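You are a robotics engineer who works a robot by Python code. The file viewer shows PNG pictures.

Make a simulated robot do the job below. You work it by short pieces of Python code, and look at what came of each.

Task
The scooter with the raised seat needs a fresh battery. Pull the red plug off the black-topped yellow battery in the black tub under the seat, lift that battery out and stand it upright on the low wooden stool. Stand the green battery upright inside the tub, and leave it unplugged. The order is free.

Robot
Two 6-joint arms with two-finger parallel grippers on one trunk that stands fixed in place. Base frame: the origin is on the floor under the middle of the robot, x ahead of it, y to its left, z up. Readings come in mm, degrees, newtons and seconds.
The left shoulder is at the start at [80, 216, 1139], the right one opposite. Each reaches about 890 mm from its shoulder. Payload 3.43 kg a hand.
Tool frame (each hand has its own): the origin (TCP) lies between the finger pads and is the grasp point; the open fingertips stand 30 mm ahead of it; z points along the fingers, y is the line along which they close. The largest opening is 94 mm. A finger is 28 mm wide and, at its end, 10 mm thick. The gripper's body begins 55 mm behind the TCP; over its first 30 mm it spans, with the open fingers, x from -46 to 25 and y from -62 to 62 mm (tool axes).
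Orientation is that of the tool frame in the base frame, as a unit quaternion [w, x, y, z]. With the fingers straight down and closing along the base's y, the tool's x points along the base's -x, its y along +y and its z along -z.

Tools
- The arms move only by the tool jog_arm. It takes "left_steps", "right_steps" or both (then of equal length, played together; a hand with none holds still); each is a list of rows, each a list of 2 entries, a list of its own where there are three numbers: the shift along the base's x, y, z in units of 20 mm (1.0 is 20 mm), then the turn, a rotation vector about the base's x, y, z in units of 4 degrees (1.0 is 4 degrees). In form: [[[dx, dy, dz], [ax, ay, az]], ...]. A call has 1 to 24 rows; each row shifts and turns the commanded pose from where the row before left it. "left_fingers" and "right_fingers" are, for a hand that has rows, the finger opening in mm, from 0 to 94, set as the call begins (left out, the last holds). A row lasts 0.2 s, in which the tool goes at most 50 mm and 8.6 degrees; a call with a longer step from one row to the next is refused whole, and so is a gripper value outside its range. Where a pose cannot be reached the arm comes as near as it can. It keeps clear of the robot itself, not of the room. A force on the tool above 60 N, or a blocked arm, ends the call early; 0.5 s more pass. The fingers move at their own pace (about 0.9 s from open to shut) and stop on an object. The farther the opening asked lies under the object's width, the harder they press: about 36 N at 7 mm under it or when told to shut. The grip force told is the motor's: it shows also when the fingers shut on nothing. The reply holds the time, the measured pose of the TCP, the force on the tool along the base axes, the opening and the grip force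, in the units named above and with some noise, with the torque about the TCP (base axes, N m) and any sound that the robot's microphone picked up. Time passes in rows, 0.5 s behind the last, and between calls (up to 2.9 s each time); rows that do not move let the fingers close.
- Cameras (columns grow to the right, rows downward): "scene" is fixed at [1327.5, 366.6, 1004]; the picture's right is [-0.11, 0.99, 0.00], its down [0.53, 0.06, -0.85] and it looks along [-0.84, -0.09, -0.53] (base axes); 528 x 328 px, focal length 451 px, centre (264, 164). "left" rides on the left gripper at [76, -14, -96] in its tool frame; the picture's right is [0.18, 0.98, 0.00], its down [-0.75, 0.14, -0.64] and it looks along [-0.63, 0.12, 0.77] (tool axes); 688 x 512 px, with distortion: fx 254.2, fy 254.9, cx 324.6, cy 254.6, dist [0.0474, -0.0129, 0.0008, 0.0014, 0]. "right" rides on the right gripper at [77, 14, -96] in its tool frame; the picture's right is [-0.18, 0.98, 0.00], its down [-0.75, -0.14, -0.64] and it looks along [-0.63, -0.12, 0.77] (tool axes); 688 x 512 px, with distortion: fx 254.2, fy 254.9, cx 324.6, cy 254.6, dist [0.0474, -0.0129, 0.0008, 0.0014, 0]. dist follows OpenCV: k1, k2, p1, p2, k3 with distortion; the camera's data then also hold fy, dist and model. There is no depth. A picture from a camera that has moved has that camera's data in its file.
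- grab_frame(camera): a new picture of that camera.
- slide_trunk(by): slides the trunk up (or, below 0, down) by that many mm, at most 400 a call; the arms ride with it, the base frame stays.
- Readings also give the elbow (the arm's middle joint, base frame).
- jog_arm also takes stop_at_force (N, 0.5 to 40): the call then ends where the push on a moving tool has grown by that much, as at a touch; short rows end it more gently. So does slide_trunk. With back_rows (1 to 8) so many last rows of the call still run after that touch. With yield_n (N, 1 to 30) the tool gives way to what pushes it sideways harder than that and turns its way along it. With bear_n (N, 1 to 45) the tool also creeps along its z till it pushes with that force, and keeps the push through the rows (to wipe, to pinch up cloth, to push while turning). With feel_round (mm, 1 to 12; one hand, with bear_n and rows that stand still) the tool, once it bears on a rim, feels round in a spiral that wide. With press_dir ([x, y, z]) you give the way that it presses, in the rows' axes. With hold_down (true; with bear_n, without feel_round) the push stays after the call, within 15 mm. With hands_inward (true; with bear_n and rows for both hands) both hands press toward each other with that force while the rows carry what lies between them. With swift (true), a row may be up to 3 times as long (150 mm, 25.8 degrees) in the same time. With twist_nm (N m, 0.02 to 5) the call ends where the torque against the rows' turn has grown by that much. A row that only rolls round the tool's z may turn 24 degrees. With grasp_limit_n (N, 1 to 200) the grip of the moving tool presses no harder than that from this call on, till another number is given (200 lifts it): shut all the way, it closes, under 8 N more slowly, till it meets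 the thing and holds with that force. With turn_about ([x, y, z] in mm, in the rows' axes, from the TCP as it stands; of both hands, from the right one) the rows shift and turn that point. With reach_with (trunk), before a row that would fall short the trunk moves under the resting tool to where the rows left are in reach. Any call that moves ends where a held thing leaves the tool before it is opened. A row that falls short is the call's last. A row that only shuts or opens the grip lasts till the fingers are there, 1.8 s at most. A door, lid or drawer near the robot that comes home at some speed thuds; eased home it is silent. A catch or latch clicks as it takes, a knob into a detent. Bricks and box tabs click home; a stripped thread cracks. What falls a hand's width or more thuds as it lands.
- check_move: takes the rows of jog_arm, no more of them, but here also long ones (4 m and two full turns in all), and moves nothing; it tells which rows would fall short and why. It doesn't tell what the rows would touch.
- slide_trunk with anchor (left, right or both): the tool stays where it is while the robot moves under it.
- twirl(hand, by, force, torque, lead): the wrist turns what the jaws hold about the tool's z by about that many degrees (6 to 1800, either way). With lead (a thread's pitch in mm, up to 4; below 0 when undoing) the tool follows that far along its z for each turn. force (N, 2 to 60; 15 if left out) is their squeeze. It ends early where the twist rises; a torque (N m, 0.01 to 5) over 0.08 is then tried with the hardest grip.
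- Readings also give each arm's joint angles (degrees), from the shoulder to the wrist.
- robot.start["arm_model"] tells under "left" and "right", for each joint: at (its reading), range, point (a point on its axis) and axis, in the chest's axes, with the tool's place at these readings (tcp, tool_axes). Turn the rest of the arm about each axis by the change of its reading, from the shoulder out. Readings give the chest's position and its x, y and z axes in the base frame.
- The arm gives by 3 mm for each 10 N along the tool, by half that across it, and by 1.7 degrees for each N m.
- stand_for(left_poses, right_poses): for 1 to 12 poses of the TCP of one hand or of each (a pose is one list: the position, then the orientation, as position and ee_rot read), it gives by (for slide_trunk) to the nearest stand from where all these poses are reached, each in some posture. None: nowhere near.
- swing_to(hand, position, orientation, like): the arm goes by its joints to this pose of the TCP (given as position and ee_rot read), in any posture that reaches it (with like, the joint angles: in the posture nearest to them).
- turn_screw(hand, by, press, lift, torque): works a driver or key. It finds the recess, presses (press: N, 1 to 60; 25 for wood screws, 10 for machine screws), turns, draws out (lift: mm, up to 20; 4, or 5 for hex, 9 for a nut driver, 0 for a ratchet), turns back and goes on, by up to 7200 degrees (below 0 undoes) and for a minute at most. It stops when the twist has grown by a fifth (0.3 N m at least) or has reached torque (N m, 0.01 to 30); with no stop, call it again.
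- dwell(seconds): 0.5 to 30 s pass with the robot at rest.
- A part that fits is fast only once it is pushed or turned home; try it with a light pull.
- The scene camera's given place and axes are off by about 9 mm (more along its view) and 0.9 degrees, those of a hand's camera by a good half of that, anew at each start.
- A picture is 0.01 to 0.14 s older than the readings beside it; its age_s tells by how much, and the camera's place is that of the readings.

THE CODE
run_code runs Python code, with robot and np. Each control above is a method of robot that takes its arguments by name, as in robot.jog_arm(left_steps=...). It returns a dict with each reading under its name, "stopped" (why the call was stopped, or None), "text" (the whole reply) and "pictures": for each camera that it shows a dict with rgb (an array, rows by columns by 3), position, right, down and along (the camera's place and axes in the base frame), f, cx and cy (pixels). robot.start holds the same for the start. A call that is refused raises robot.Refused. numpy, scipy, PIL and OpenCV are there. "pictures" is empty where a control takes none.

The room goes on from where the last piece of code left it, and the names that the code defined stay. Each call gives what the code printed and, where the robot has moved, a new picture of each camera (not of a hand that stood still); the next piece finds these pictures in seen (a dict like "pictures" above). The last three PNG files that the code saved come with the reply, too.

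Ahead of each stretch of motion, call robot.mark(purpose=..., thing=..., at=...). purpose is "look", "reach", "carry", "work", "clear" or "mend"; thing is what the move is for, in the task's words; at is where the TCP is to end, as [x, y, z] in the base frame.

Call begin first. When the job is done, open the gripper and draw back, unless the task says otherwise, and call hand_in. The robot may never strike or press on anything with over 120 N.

Request:
begin()

```text
The code runs in /workdir/runs/start0.
time_s: 0.0
left_position: [400.4, 514.6, 683.8]
left_ee_rot: [0.0, 0.0, 1.0, 0.0]
left_force: [0.7, -0.7, 0.0]
left_torque: [0.03, -0.01, -0.01]
left_opening: 93.9
left_grasp_force: 0.1
left_joint angles: [42.9, 15.1, 0.0, 97.7, 0.0, -112.9, -42.9]
left_elbow: [174.0, 304.0, 798.8]
right_position: [457.3, 52.5, 706.8]
right_ee_rot: [0.001, 0.0, 1.0, 0.001]
right_force: [0.0, -0.4, 0.8]
right_torque: [0.01, 0.01, -0.01]
right_opening: 94.2
right_grasp_force: 0.0
right_joint angles: [-35.3, 20.1, 0.0, 95.0, 0.0, -115.1, 35.3]
right_elbow: [207.5, -122.6, 811.9]
trunk travel left (down, up): [-470.0, 370.0]
chest position: [-0.8, 0.4, 1138.7]
chest axes: [[1.0, 0.0004, -0.0002], [-0.0004, 1.0, -0.0001], [0.0002, 0.0001, 1.0]]
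at 0 s; pictures: scene, right, left
```

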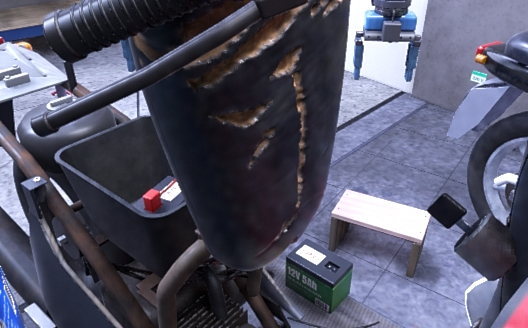

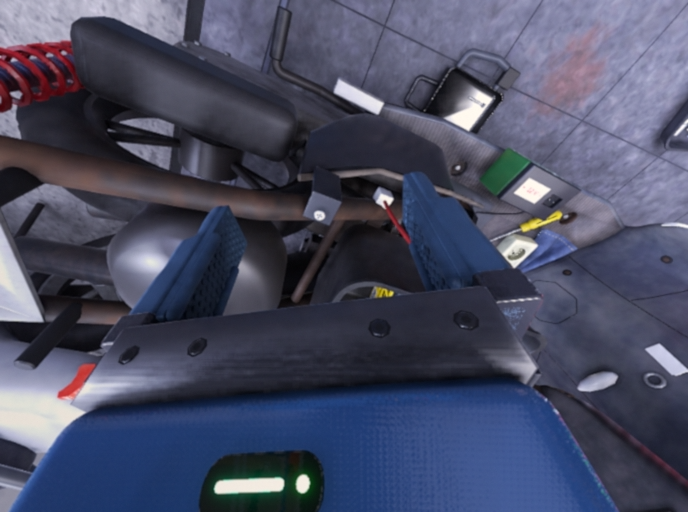

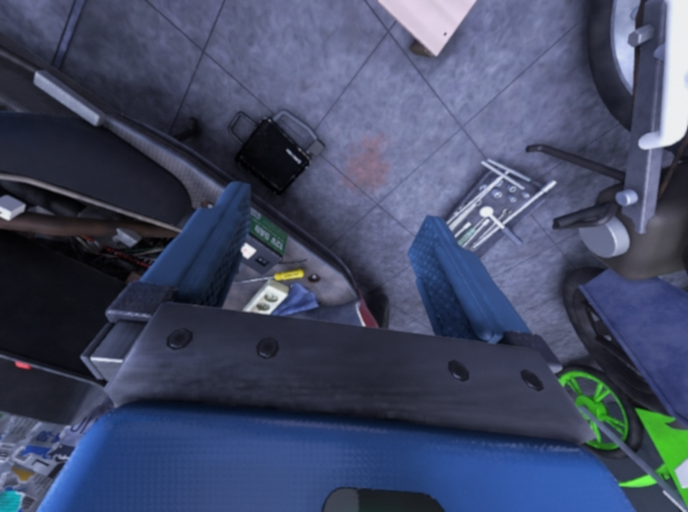

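```python
import cv2, json
from PIL import Image
S=robot.start
print(S.keys())
for k,p in S['pictures'].items():
    print(k,{a:(b if a!='rgb' else b.shape) for a,b in p.items()})
print(S['arm_model'])
def save(p,name,scale=2,crop=None):
    im=p['rgb'] if isinstance(p,dict) else p
    if crop: im=im[crop[1]:crop[3],crop[0]:crop[2]]
    im=cv2.resize(im,None,fx=scale,fy=scale,interpolation=cv2.INTER_CUBIC)
    Image.fromarray(im).save(name)
save(S['pictures']['scene'],'a.png',3)
save(S['pictures']['right'],'b.png',2)
save(S['pictures']['left'],'c.png',2)
```

```text
dict_keys(['stopped', 'text', 'time_s', 'left_position', 'left_ee_rot', 'left_force', 'left_torque', 'left_opening', 'left_grasp_force', 'left_joint angles', 'left_elbow', 'right_position', 'right_ee_rot', 'right_force', 'right_torque', 'right_opening', 'right_grasp_force', 'right_joint angles', 'right_elbow', 'trunk travel left (down, up)', 'chest position', 'chest axes', 'pictures', 'arm_model'])
scene {'position': array([1327.5,  366.6, 1004. ]), 'right': array([-0.1117,  0.9937,  0.    ]), 'down': array([ 0.5283,  0.0594, -0.847 ]), 'along': array([-0.8417, -0.0946, -0.5316]), 'f': 450.6, 'cx': 264.0, 'cy': 164.0, 'age_s': 0.026, 'rgb': (328, 528, 3)}
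right {'position': array([381.9,  66.1, 805. ]), 'right': array([ 1.825e-01,  9.833e-01, -4.000e-04]), 'down': array([ 0.7543, -0.1398,  0.6415]), 'along': array([ 0.6306, -0.1174, -0.7672]), 'f': 254.2, 'cx': 324.6, 'cy': 254.6, 'fy': 254.9, 'dist': array([ 0.0474, -0.0129,  0.0008,  0.0014,  0.    ]), 'model': 'radial', 'age_s': 0.019, 'rgb': (512, 688, 3)}
left {'position': array([324.8, 498.9, 779.3]), 'right': array([-1.859e-01,  9.826e-01, -6.000e-04]), 'down': array([0.754 , 0.1431, 0.6411]), 'along': array([ 0.6299,  0.1188, -0.7675]), 'f': 254.2, 'cx': 324.6, 'cy': 254.6, 'fy': 254.9, 'dist': array([ 0.0474, -0.0129,  0.0008,  0.0014,  0.    ]), 'model': 'radial', 'age_s': 0.03, 'rgb': (512, 688, 3)}
{'left': {'at': [42.93, 15.14, 0.0, 97.73, 0.0, -112.87, -42.91], 'range': [[-107.0, 107.0], [-66.0, 124.0], [0.0, 0.0], [2.0, 147.0], [-164.0, 164.0], [-115.0, 115.0], [-172.0, 172.0]], 'point': [[79.7, 215.5, 102.1], [79.8, 215.5, 0.3], [100.6, 234.8, -104.7], [175.3, 304.3, -339.9], [254.4, 377.9, -334.5], [400.0, 513.4, -250.5], [400.0, 513.4, -320.5]], 'axis': [[-0.0002, -0.0001, 1.0], [0.6811, -0.7322, 0.0], [0.0, 0.0, 0.0], [0.6811, -0.7322, 0.0], [-0.6745, -0.6275, -0.3888], [0.6811, -0.7322, 0.0], [-0.0001, -0.0001, 1.0]], 'slides': [False, False, False, False, False, False, False], 'tcp': [400.1, 513.4, -455.5], 'tool_axes': [[-1.0, -0.0004, -0.0001], [-0.0004, 1.0, 0.0001], [0.0001, 0.0001, -1.0]]}, 'right': {'at': [-35.34, 20.1, 0.0, 94.96, 0.0, -115.06, 35.31], 'range': [[-107.0, 107.0], [-66.0, 124.0], [0.0, 0.0], [2.0, 147.0], [-164.0, 164.0], [-115.0, 115.0], [-172.0, 172.0]], 'point': [[79.7, -215.8, 102.1], [79.8, -215.8, 0.2], [110.3, -194.1, -101.9], [209.8, -123.6, -327.4], [297.7, -61.3, -317.9], [457.3, 51.8, -226.3], [457.3, 51.9, -296.3]], 'axis':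 [[0.0002, 0.0001, -1.0], [0.5784, -0.8158, 0.0], [0.0, 0.0, 0.0], [0.5784, -0.8158, 0.0], [0.7389, 0.5239, 0.4238], [0.5783, -0.8158, 0.0001], [0.0003, 0.0001, -1.0]], 'slides': [False, False, False, False, False, False, False], 'tcp': [457.3, 51.9, -431.3], 'tool_axes': [[-1.0, -0.0004, -0.0003], [-0.0004, 1.0, 0.0001], [0.0003, 0.0001, -1.0]]}}
at 0 s; pictures: a.png, b.png, c.png
```

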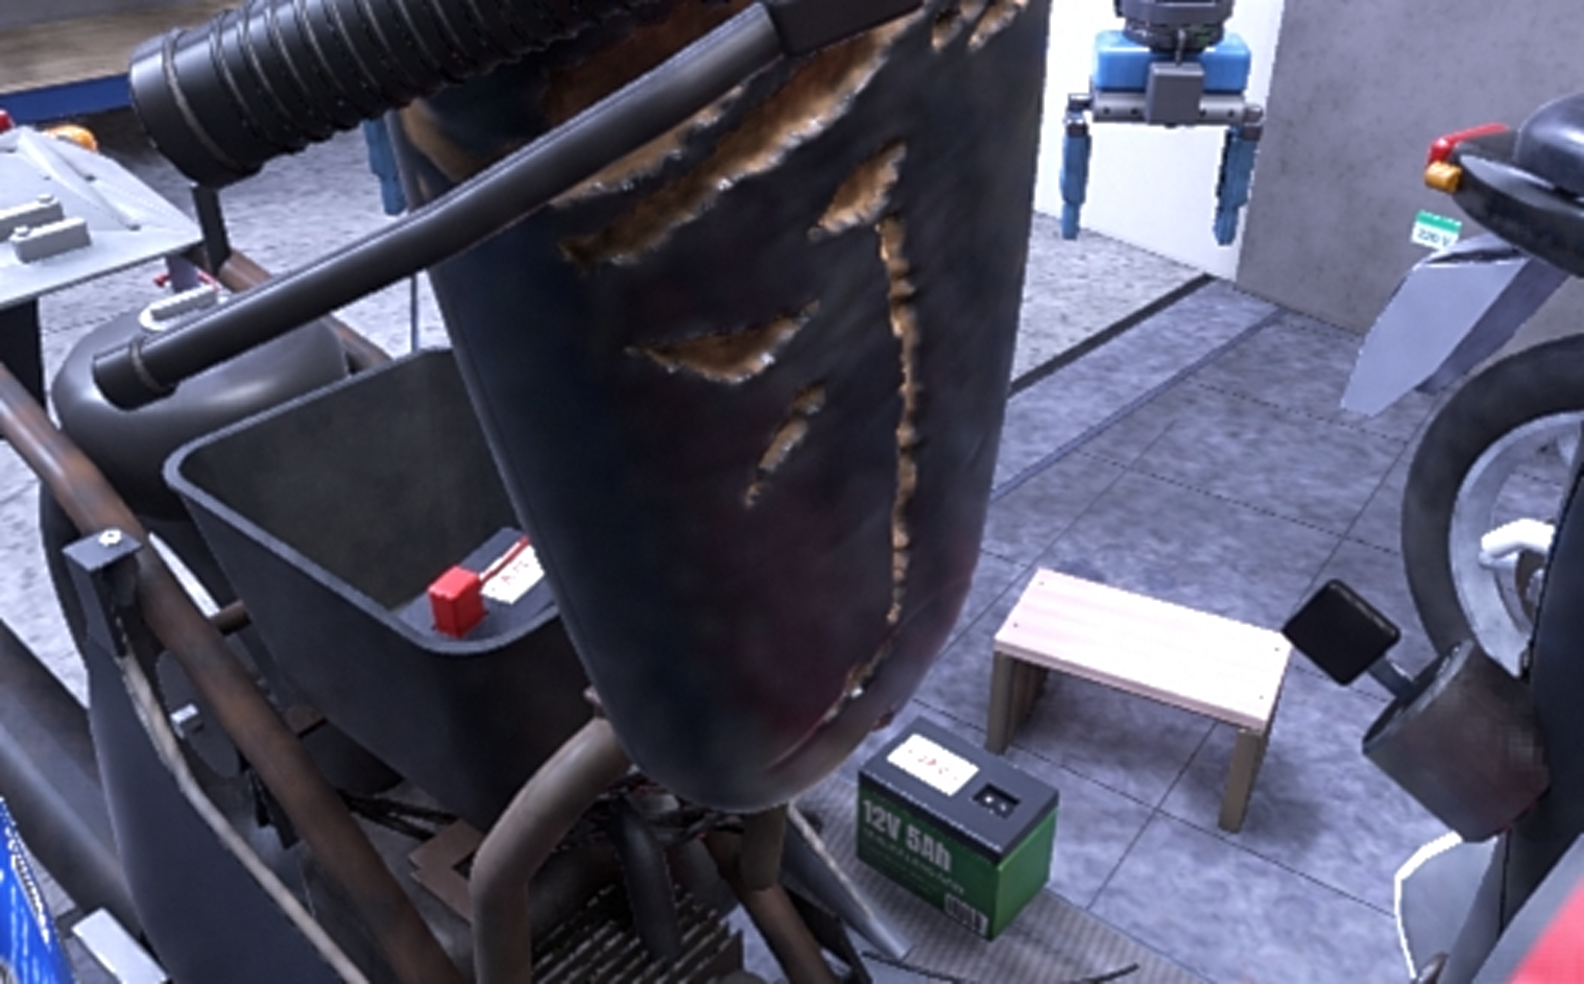

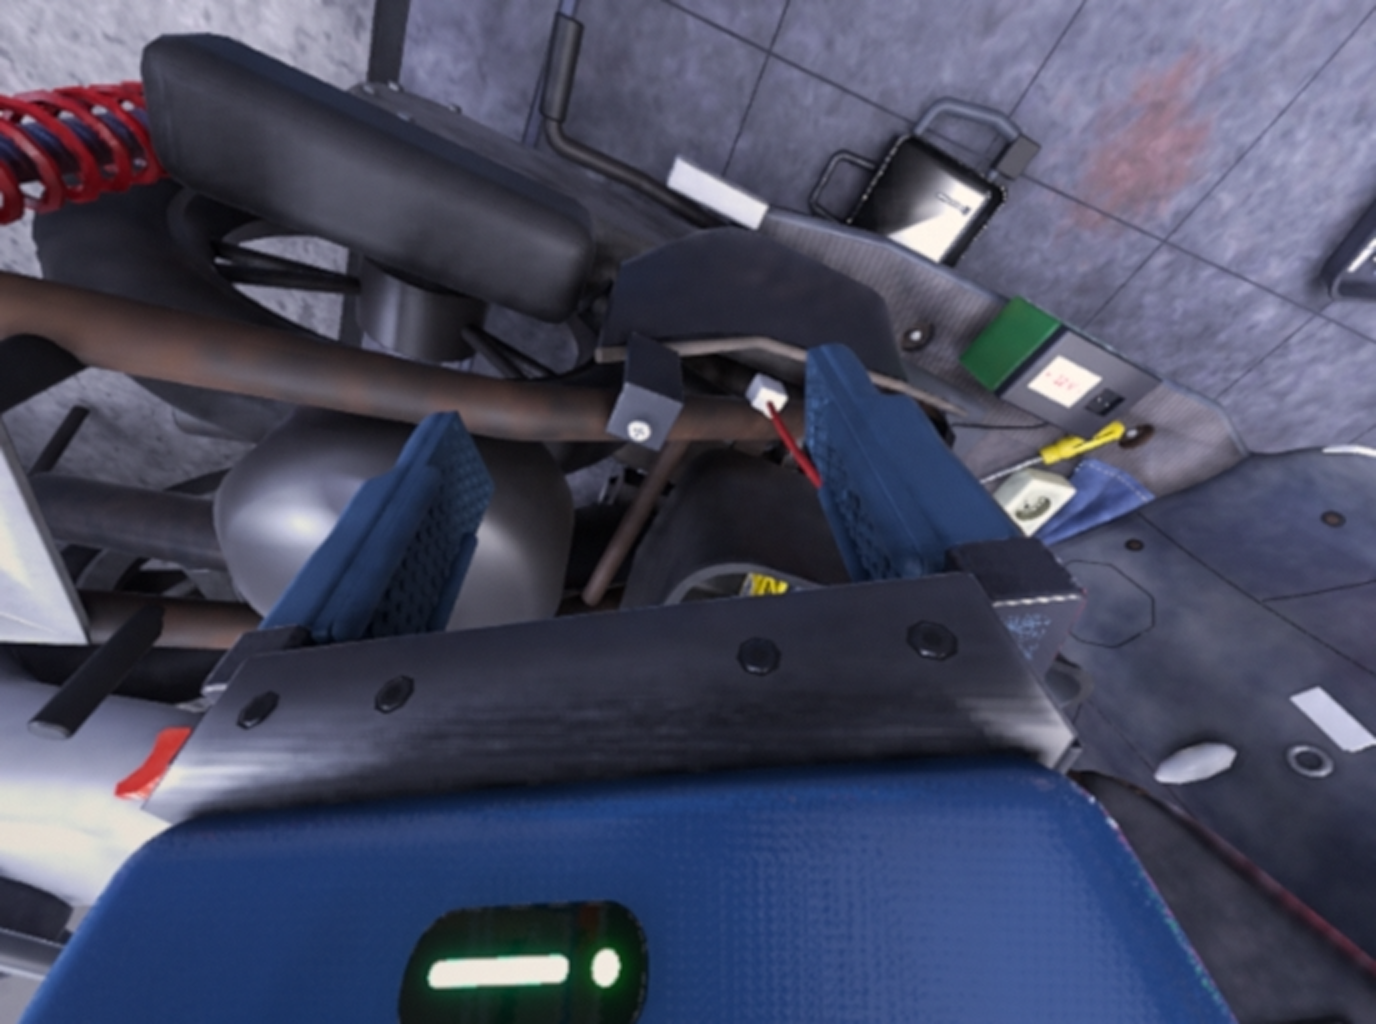

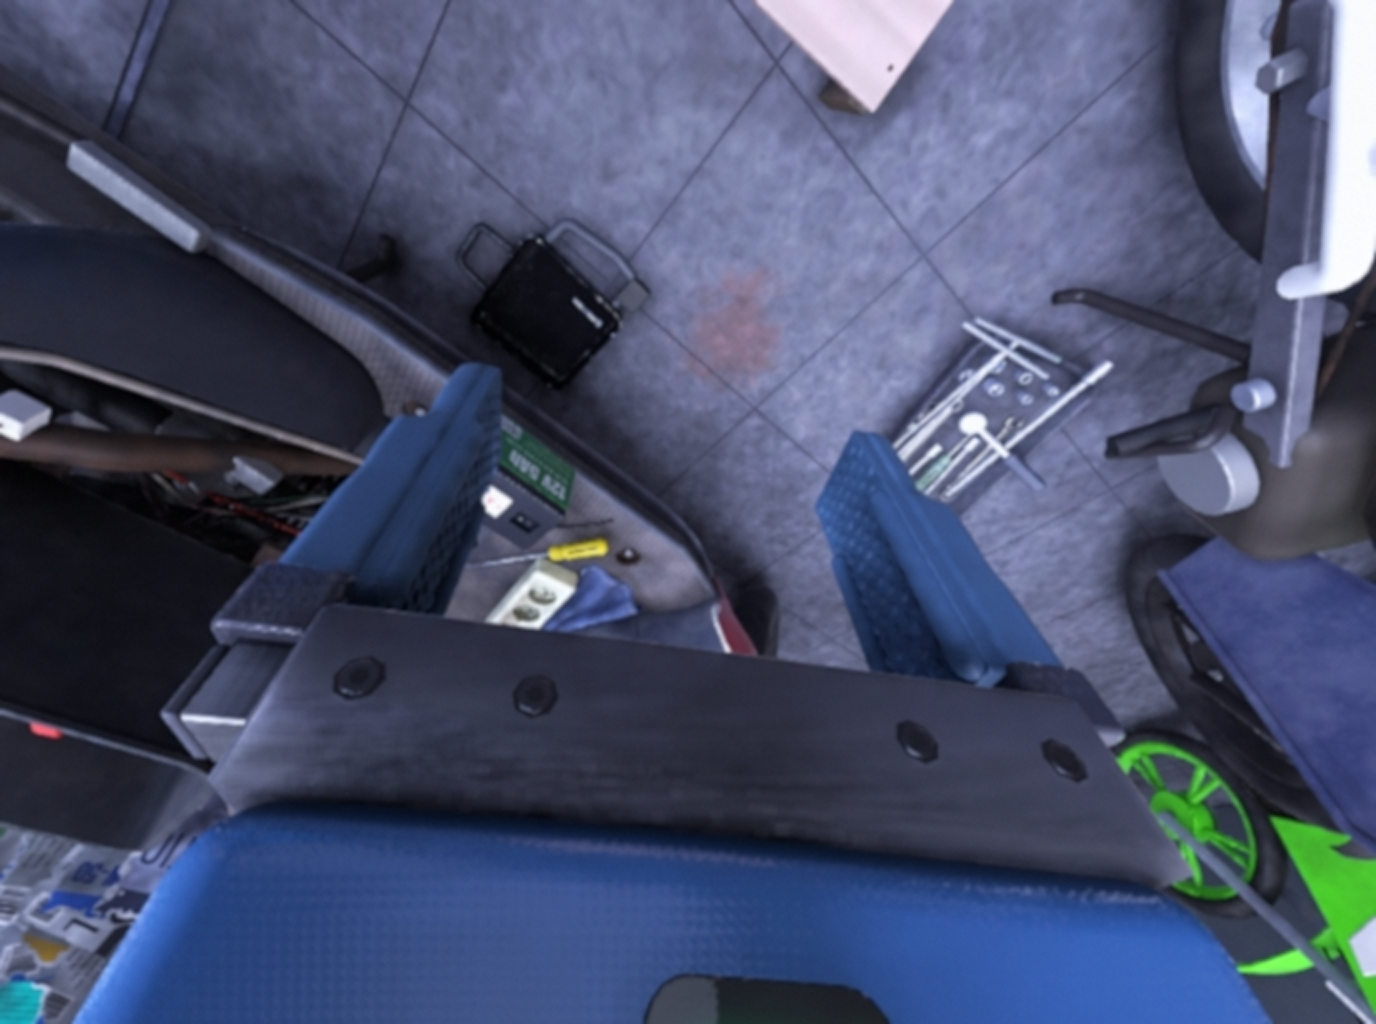

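```python
from scipy.spatial.transform import Rotation as R
def K(p): return np.array([[p['f'],0,p['cx']],[0,p.get('fy',p['f']),p['cy']],[0,0,1.]])
def Rm(p): return np.array([p['right'],p['down'],p['along']]).T
def ray(p,u,v):
    d=p.get('dist',np.zeros(5))
    n=cv2.undistortPointsIter(np.array([[[u,v]]],float),K(p),np.array(d,float),None,None,(3,100,1e-9))[0,0]
    r=Rm(p)@np.array([n[0],n[1],1]); return np.array(p['position'],float), r/np.linalg.norm(r)
def proj(p,X):
    X=np.atleast_2d(np.array(X,float)); c=(X-p['position'])@Rm(p)
    uv,_=cv2.projectPoints(c,np.zeros(3),np.zeros(3),K(p),np.array(p.get('dist',np.zeros(5)),float))
    return uv[:,0,:]
def tri(*obs):
    A=np.zeros((3,3));b=np.zeros(3);rs=[]
    for p,u,v in obs:
        o,d=ray(p,u,v);M=np.eye(3)-np.outer(d,d);A+=M;b+=M@o;rs.append((o,M))
    X=np.linalg.solve(A,b)
    return X.round(1),[round(float(np.linalg.norm(M@(X-o))),1) for o,M in rs]
def onz(p,u,v,z):
    o,d=ray(p,u,v);return (o+d*(z-o[2])/d[2]).round(1)
def zoom(p,name,crop,scale=6,gamma=1.0,step=10):
    im=p['rgb'][crop[1]:crop[3],crop[0]:crop[2]]
    im=(255*(im/255.)**gamma).astype(np.uint8)
    im=cv2.resize(im,None,fx=scale,fy=scale,interpolation=cv2.INTER_CUBIC)
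    im=np.ascontiguousarray(im)
    for u in range((crop[0]//step+1)*step,crop[2],step):
        x=int((u-crop[0]+.5)*scale);cv2.line(im,(x,0),(x,8),(255,255,0),1);cv2.putText(im,str(u),(x-12,20),0,.4,(255,255,0),1)
    for v in range((crop[1]//step+1)*step,crop[3],step):
        y=int((v-crop[1]+.5)*scale);cv2.line(im,(0,y),(8,y),(255,255,0),1);cv2.putText(im,str(v),(10,y+4),0,.4,(255,255,0),1)
    Image.fromarray(im).save(name)
sc,r0,l0=S['pictures']['scene'],S['pictures']['right'],S['pictures']['left']
zoom(sc,'a.png',(270,180,440,325),8)
zoom(r0,'b.png',(460,130,610,280),8)
zoom(l0,'c.png',(220,190,340,320),8)
print('plug',tri((sc,152,193),(l0,22,365)))
```

```text
plug (array([774.2, 128.2, 586.2]), [2.2, 2.2])
at 0 s; pictures: a.png, b.png, c.png
```

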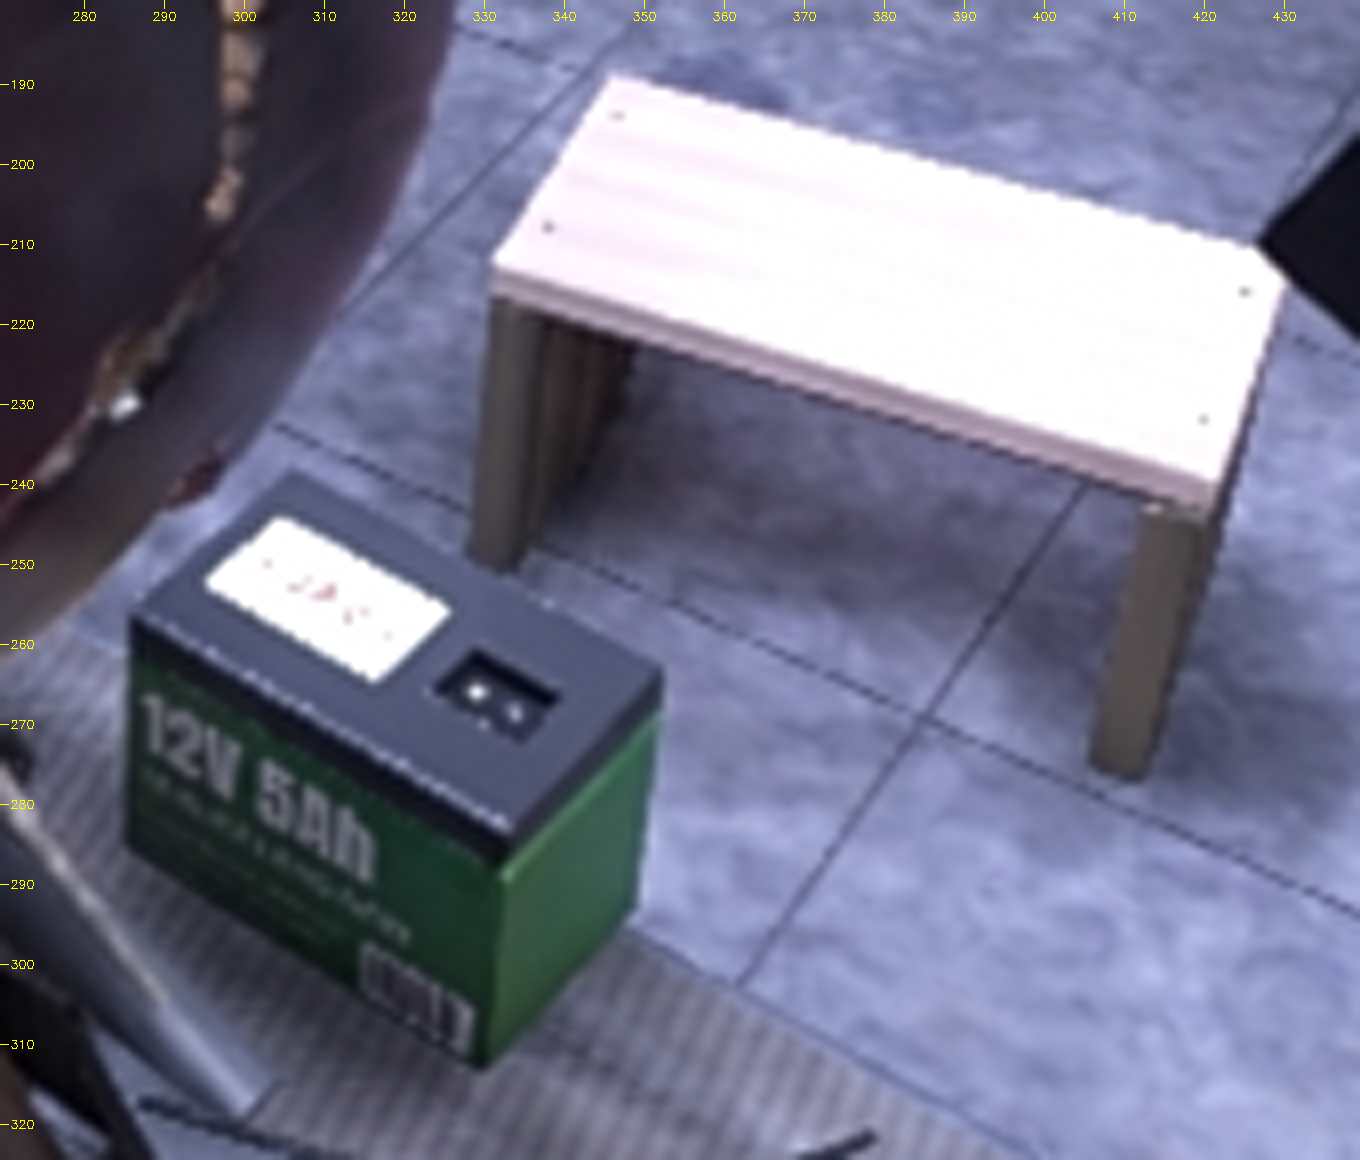

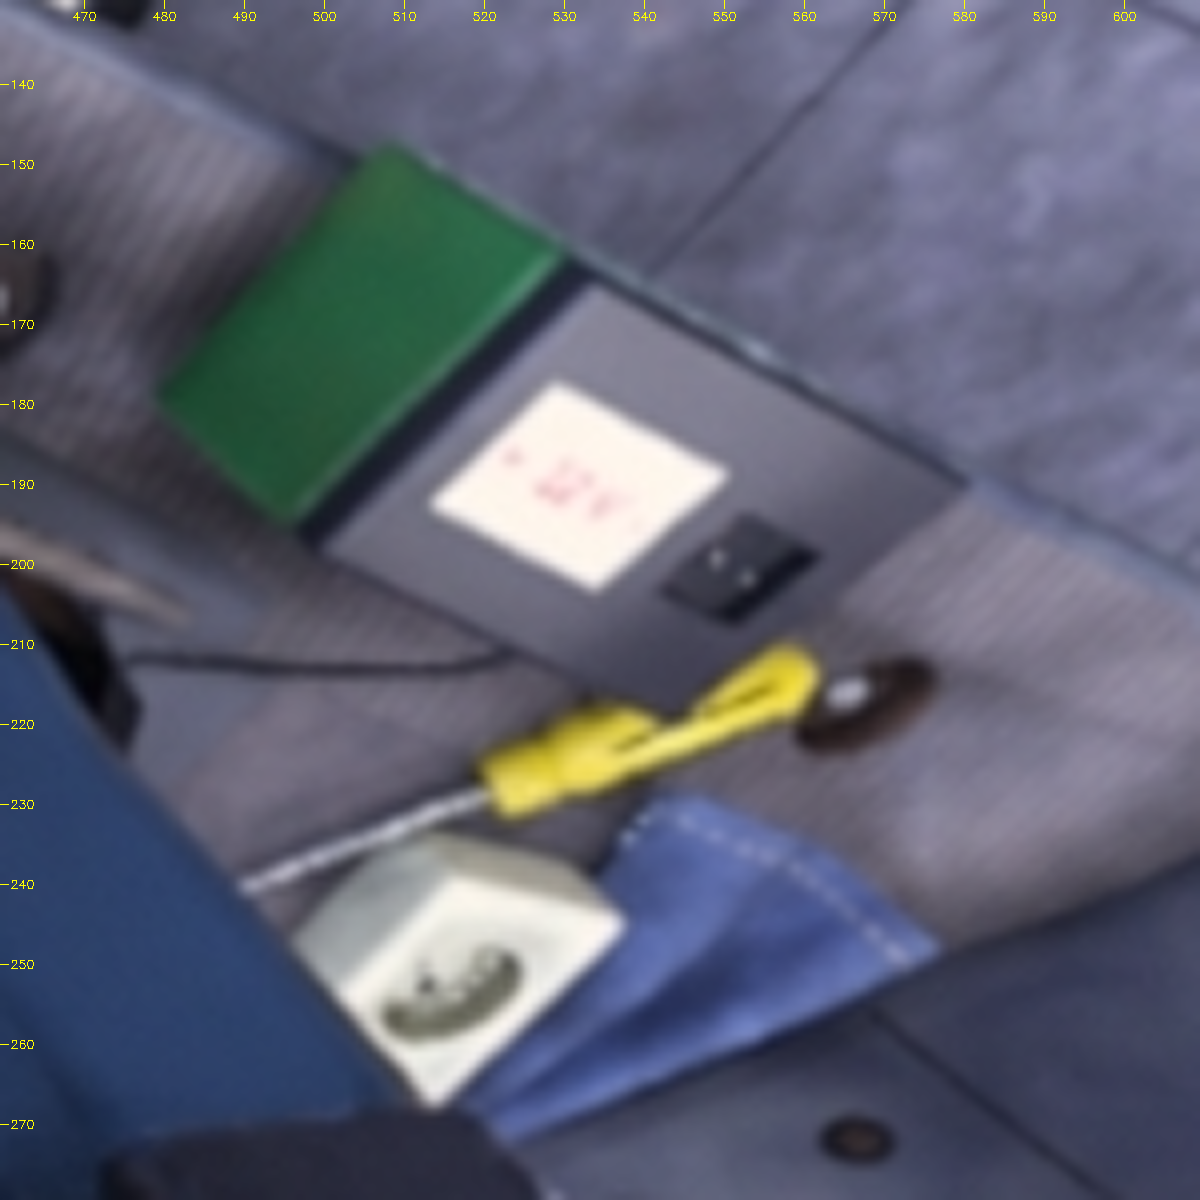

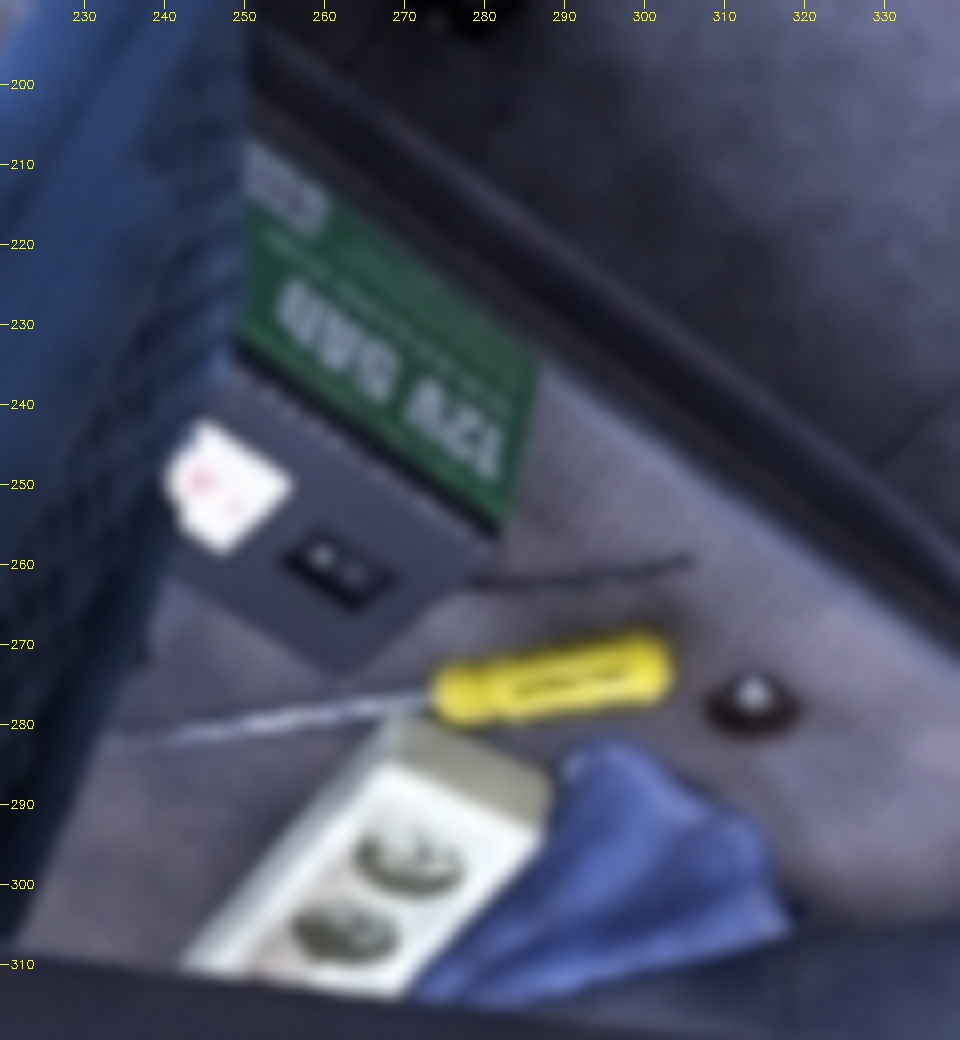

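```python
print('A',tri((sc,306,238.5),(r0,533.5,165.3)))
print('B',tri((sc,352.3,263),(r0,580.5,190),(l0,281.5,257)), tri((r0,580.5,190),(l0,281.5,257)))
print('C',tri((sc,333.5,283.5),(r0,543,220),(l0,261.5,274)), tri((r0,543,220),(l0,261.5,274)))
print('D',tri((sc,286,256.3),(r0,500,198.5)))
print("D'",tri((sc,285.5,285.5),(r0,479,179.5)))
print("B'",tri((sc,349,293),(l0,287,234.5)))
print('label', tri((sc,315.8,265),(r0,534,203.5),(l0,247,258.5)),tri((sc,326,255.7),(r0,550.5,188.7),(l0,256,250)))
print('stool corner',tri((sc,421.5,239.5),(l0,437,55.5)),'nail',tri((sc,420,232),(l0,445,34)))
print('stool foot',onz(sc,412.5,277,0),onz(sc,405.5,275.5,0),onz(sc,328,249,0))
zoom(sc,'a.png',(40,100,220,280),7,0.7)
zoom(l0,'b.png',(0,170,200,440),5,0.5)
zoom(r0,'c.png',(280,150,480,320),6,0.6)
```

```text
A (array([608.9, 375.6, 374.3]), [2.0, 2.0])
B (array([673.7, 470.2, 376.8]), [4.6, 3.0, 5.5]) (array([675.8, 473.9, 374.4]), [3.4, 3.4])
C (array([730.6, 431.7, 375.7]), [3.3, 3.9, 5.5]) (array([733.2, 434.4, 373.1]), [4.2, 4.2])
D (array([664.2, 338.3, 372.7]), [2.4, 2.4])
D' (array([664. , 339. , 289.6]), [1.9, 1.9])
B' (array([677.3, 471.8, 296.2]), [4.8, 4.8])
label (array([688.4, 400.5, 377.9]), [5.3, 4.6, 6.6]) (array([661.7, 418.8, 378.5]), [4.1, 4.3, 6.2])
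stool corner (array([313. , 709.9, 143.6]), [7.2, 7.2]) nail (array([282.1, 710.1, 144.8]), [6.3, 6.3])
stool foot [320.8 701.    0. ] [316.9 681.1   0. ] [226.9 450.5   0. ]
at 0 s; pictures: a.png, b.png, c.png
```

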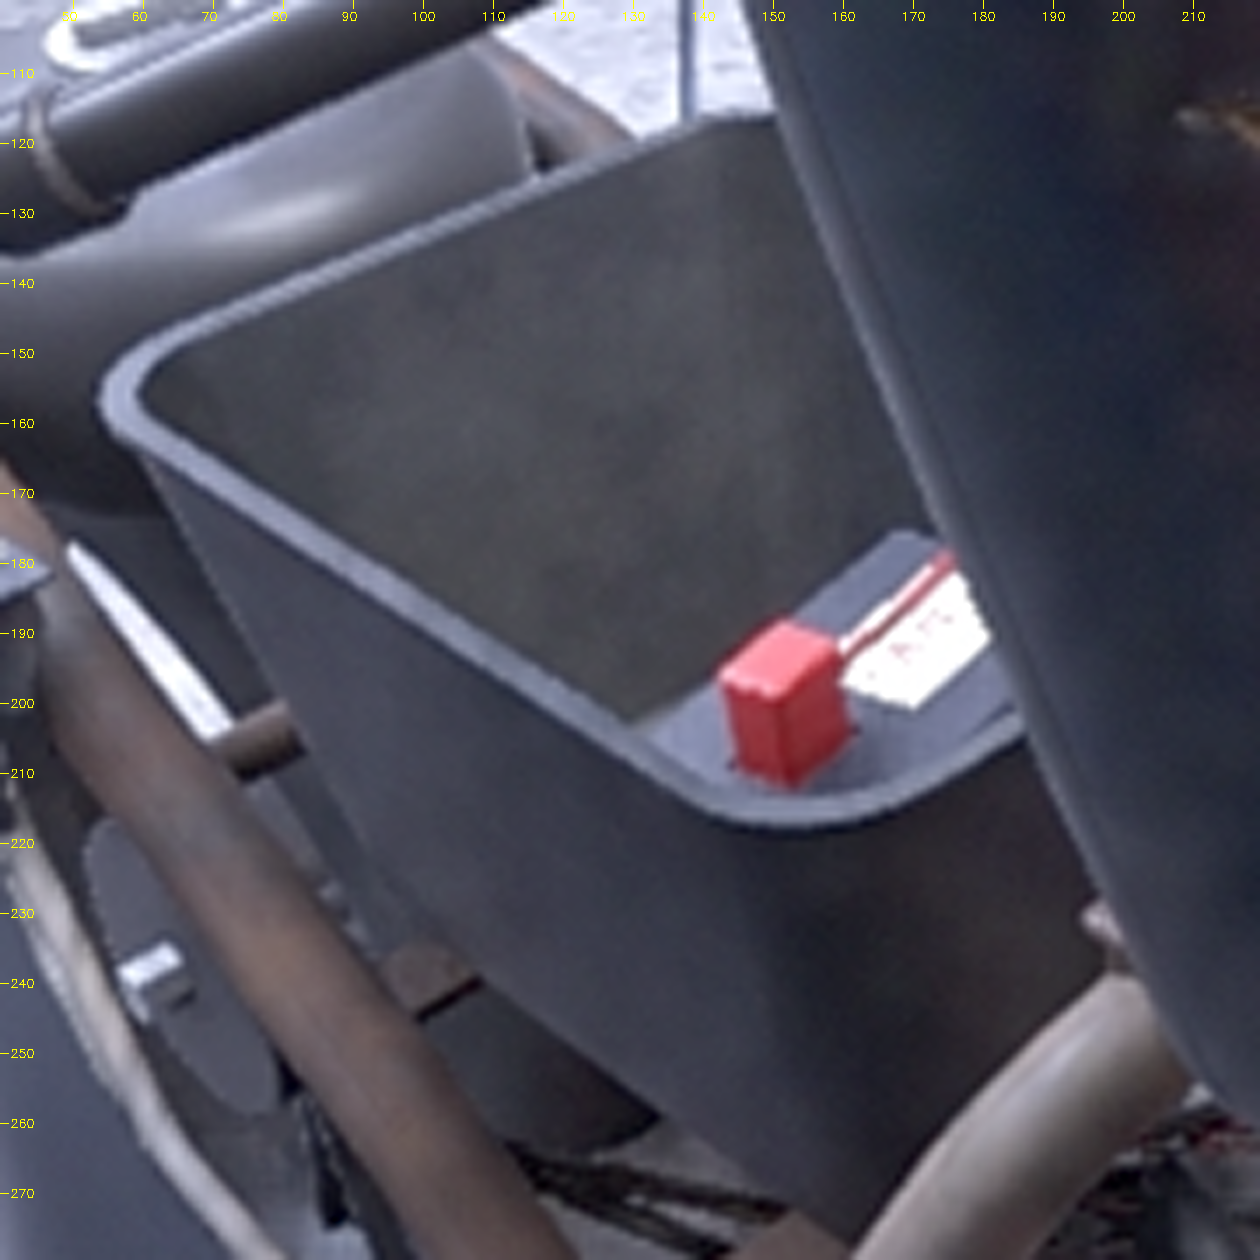

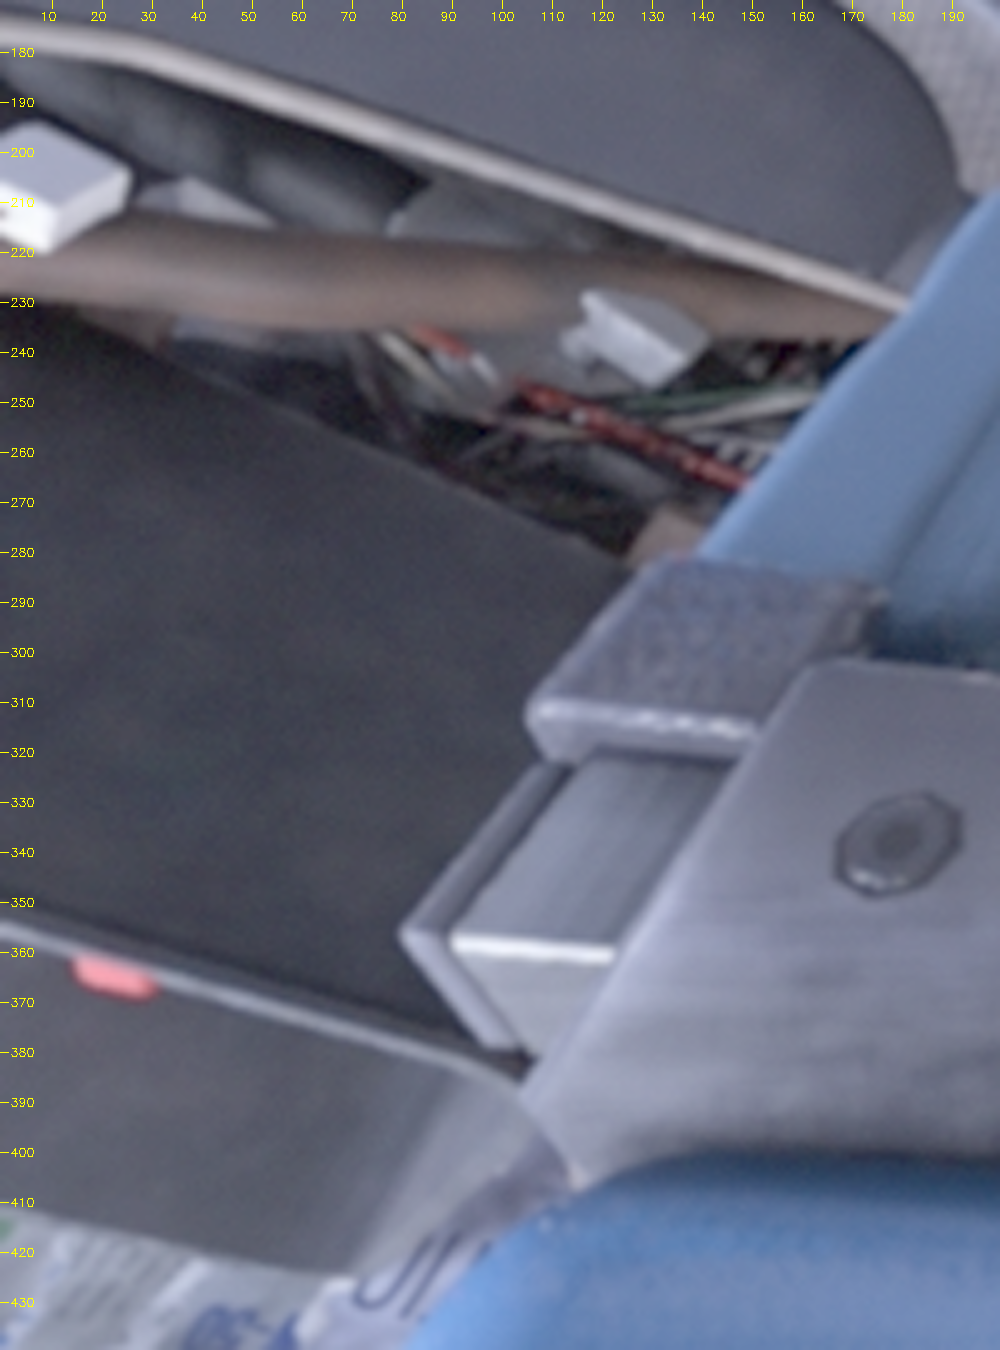

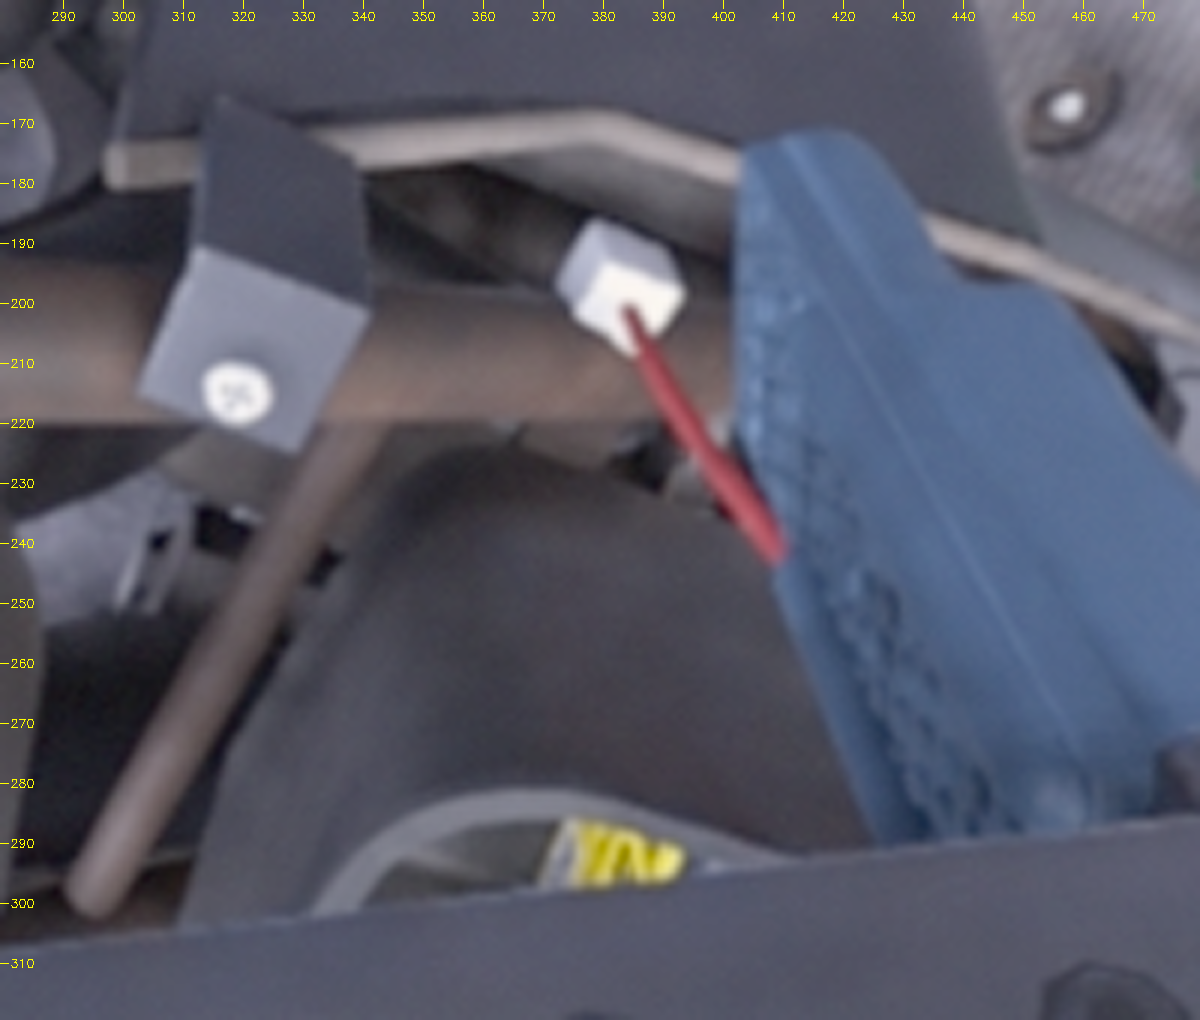

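```python
print('anchor',tri((r0,384,201.5),(l0,1,212)))
rim_sc=[(151,116.5),(146,116.3),(140,117.3),(130,121.3),(100,133.2),(70,145.2),(60,150),(56.5,156),(60,161.5),(100,186),(130,205.5),(142,213),(152,215.5),(165,214),(175,209.5),(185,204)]
rim_r=[(333,301),(338,295),(345,289),(355,284.5),(368,283),(380,284.5),(395,289),(408,292.5)]
rim_l=[(0,355),(40,366.5),(80,378.5),(95,383),(103,387)]
rim_l2=[(0,411),(35,419),(68,425)]
import matplotlib; matplotlib.use('Agg'); import matplotlib.pyplot as plt
fig,ax=plt.subplots(2,3,figsize=(18,12))
for a,h in zip(ax.flat,[590,605,620,635,650,665]):
    for p,pts,c in[(sc,rim_sc,'k'),(r0,rim_r,'r'),(l0,rim_l,'g'),(l0,rim_l2,'b')]:
        P=np.array([onz(p,u,v,h) for u,v in pts]);a.plot(P[:,0],P[:,1],c+'.-')
    a.plot(774,128,'r*');a.set_title(h);a.set_aspect('equal');a.grid()
plt.tight_layout();plt.savefig('a.png',dpi=80)
for z in (145,150):
  print([onz(sc,*uv,z) for uv in [(346,188.5),(331,212),(421.5,239.5),(431,212)]], onz(l0,437,55.5,z))
```

```text
anchor (array([573.5, 117.8, 479. ]), [4.0, 4.0])
Traceback (most recent call last):
  File "code4", line 7, in <module>
    import matplotlib; matplotlib.use('Agg'); import matplotlib.pyplot as plt
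    ^^^^^^^^^^^^^^^^^
ModuleNotFoundError: No module named 'matplotlib'
at 0 s; pictures: none, as the robot has not moved
```

```python
ims=[]
for h in [575,590,605,620,635,650]:
    im=np.full((450,450,3),255,np.uint8)
    f=lambda P:(int(P[0]-520),int(450-(P[1]+80)))
    for g in range(550,970,50): cv2.line(im,f((g,-80)),f((g,370)),(220,220,220));cv2.putText(im,str(g),f((g,-75)),0,.35,(0,0,0))
    for g in range(-50,370,50): cv2.line(im,f((520,g)),f((970,g)),(220,220,220));cv2.putText(im,str(g),f((522,g)),0,.35,(0,0,0))
    for p,pts,c in[(sc,rim_sc,(0,0,0)),(r0,rim_r,(255,0,0)),(l0,rim_l,(0,160,0)),(l0,rim_l2,(0,0,255))]:
        P=np.array([f(onz(p,u,v,h)) for u,v in pts]);cv2.polylines(im,[P],False,c,2)
    cv2.circle(im,f((774,128)),4,(255,0,0),-1);cv2.putText(im,str(h),(200,20),0,.7,(0,0,0));ims.append(im)
Image.fromarray(np.vstack([np.hstack(ims[:3]),np.hstack(ims[3:])])).save('a.png')
for z in (145,150):
  print([onz(sc,*uv,z) for uv in [(346,188.5),(331,212),(421.5,239.5),(431,212)]], onz(l0,437,55.5,z))
```

```text
[array([ 88.3, 499.6, 145. ]), array([219.6, 448.8, 145. ]), array([317.1, 701.6, 145. ]), array([185.3, 753.4, 145. ])] [313.3 717.  145. ]
[array([ 95.5, 498.9, 150. ]), array([226. , 448.3, 150. ]), array([323. , 699.7, 150. ]), array([192. , 751.2, 150. ])] [313.3 715.2 150. ]
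at 0 s; pictures: a.png
```

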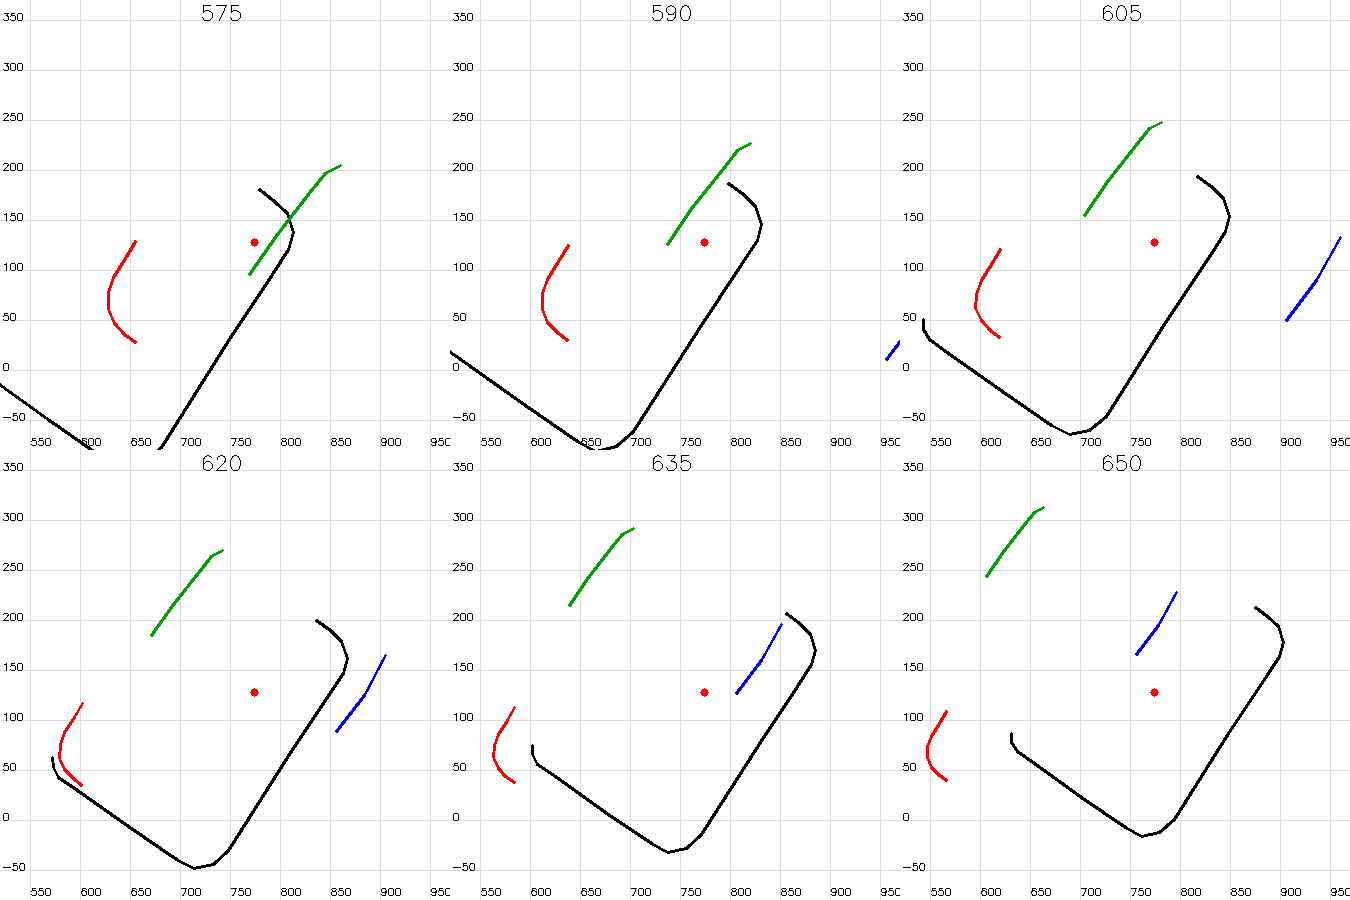

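```python
th=np.radians(55.5);U=np.array([np.cos(th),np.sin(th),0]);W=np.array([-np.sin(th),np.cos(th),0]);C0=np.array([722,110,0.])
def suw(X): X=np.array(X,float)-C0;return np.array([X@U,X@W,X[2]]).round(1)
def onw(p,u,v,w):
    o,d=ray(p,u,v);t=(w-(o-C0)@W)/(d@W);return o+t*d
for uv in [(198,228),(186,200),(170,165),(151,115),(140,85),(130,35)]:
    print(uv,[suw(onw(sc,*uv,w)) for w in(-60,-100,-130)])
for uv in [(250,270),(295,240),(325,195),(335,130),(348,30)]:
    print(uv,[suw(onw(sc,*uv,w)) for w in(0,60,100)])
for z in (555,565):
  print('bat',[ (onz(sc,*uv,z),suw(onz(sc,*uv,z))) for uv in [(168.5,175.3),(130,202.5),(170,200.5),(160,197),(181,190.5)]])
print('plug top',[(onz(sc,*uv,586),suw(onz(sc,*uv,586))) for uv in [(151,188.3),(142.3,195.5),(150.5,199),(159.3,192)]])
print('anchor',suw([573.5,117.8,479]),'shoulderL',suw([80,216,0]),'green',suw([669,404,374]))
print('rim',[suw(onz(sc,u,v,623)) for u,v in rim_sc])
print([suw(onz(l0,u,v,623)) for u,v in rim_l],[suw(onz(r0,u,v,623)) for u,v in rim_r])
print(robot.check_move.__doc__, robot.stand_for.__doc__)
```

```text
(198, 228) [array([183.1, -60. , 611. ]), array([ 233.7, -100. ,  664.5]), array([ 271.6, -130. ,  704.7])]
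(186, 200) [array([163.9, -60. , 648.2]), array([ 217.1, -100. ,  696.7]), array([ 257., -130.,  733.])]
(170, 165) [array([138.6, -60. , 692.3]), array([ 195.3, -100. ,  734.7]), array([ 237.7, -130. ,  766.6])]
(151, 115) [array([112.4, -60. , 755.6]), array([ 172.6, -100. ,  789.4]), array([ 217.7, -130. ,  814.8])]
(140, 85) [array([ 98.3, -60. , 791.8]), array([ 160.4, -100. ,  820.7]), array([ 207. , -130. ,  842.4])]
(130, 35) [array([ 93.7, -60. , 852.5]), array([ 156.5, -100. ,  873.1]), array([ 203.5, -130. ,  888.6])]
(250, 270) [array([220.3,   0. , 511.9]), array([163.6,  60. , 428.4]), array([125.8, 100. , 372.7])]
(295, 240) [array([300.1,   0. , 617.6]), array([256.9,  60. , 552.1]), array([228.2, 100. , 508.4])]
(325, 195) [array([338.3,  -0. , 706.4]), array([301.6,  60. , 656. ]), array([277.2, 100. , 622.3])]
(335, 130) [array([343.3,  -0. , 790.2]), array([307.4,  60. , 753.9]), array([283.5, 100. , 729.7])]
(348, 30) [array([346.9,   0. , 891.8]), array([311.7,  60. , 872.8]), array([288.2, 100. , 860.1])]
bat [(array([673.9, 119.9, 555. ]), array([-19.1,  45.2, 555. ])), (array([760. ,  80.4, 555. ]), array([ -2.9, -48.1, 555. ])), (array([747.3, 144.4, 555. ]), array([ 42.7,  -1.4, 555. ])), (array([739.6, 124.9, 555. ]), array([ 22.2,  -6.1, 555. ])), (array([717.4, 154.9, 555. ]), array([ 34.4,  29.2, 555. ]))]
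bat [(array([688.4, 125.4, 565. ]), array([ -6.3,  36.4, 565. ])), (array([772.7,  86.7, 565. ]), array([  9.5, -55. , 565. ])), (array([760.2, 149.3, 565. ]), array([ 54. ,  -9.2, 565. ])), (array([752.7, 130.3, 565. ]), array([ 34.1, -13.8, 565. ])), (array([731. , 159.6, 565. ]), array([ 46. ,  20.7, 565. ]))]
plug top [(array([758.9, 120. , 586. ]), array([ 29.1, -24.7, 586. ])), (array([779.5, 112.7, 586. ]), array([ 34.8, -45.9, 586. ])), (array([787. , 128.5, 586. ]), array([ 52.1, -43.1, 586. ])), (array([767.3, 136.4, 586. ]), array([ 47.4, -22.4, 586. ]))]
anchor [-77.7 126.8 479. ] shoulderL [-276.3  589.1    0. ] green [212.3 210.2 374. ]
rim [array([-118.2,   92.7,  623. ]), array([-126.1,   87. ,  623. ]), array([-131.2,   76.9,  623. ]), array([-131.4,   54.3,  623. ]), array([-132. ,   -8.5,  623. ]), array([-132.4,  -65.9,  623. ]), array([-129.9,  -85.2,  623. ]), array([-116. ,  -98.7,  623. ]), array([ -95.4, -103.6,  623. ]), array([ 14. , -99.6, 623. ]), array([ 87.3, -98.5, 623. ]), array([113.7, -97.7, 623. ]), array([128.3, -92.1, 623. ]), array([139. , -78.6, 623. ]), array([141.5, -63.4, 623. ]), array([142.3, -46.2, 623. ])]
[array([ 34.2,  92.4, 623. ]), array([ 71.5,  92.2, 623. ]), array([113.6,  89.5, 623. ]), array([130.9,  88.3, 623. ]), array([142.2,  82.5, 623. ])] [array([-131.7,   59.6,  623. ]), array([-131. ,   70.7,  623. ]), array([-128.4,   82.1,  623. ]), array([-122. ,   92.4,  623. ]), array([-111. ,   99.9,  623. ]), array([-98.6, 103.1, 623. ]), array([-80.8, 103.7, 623. ]), array([-65.4, 104.7, 623. ])]
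None None
at 0 s; pictures: none, as the robot has not moved
```

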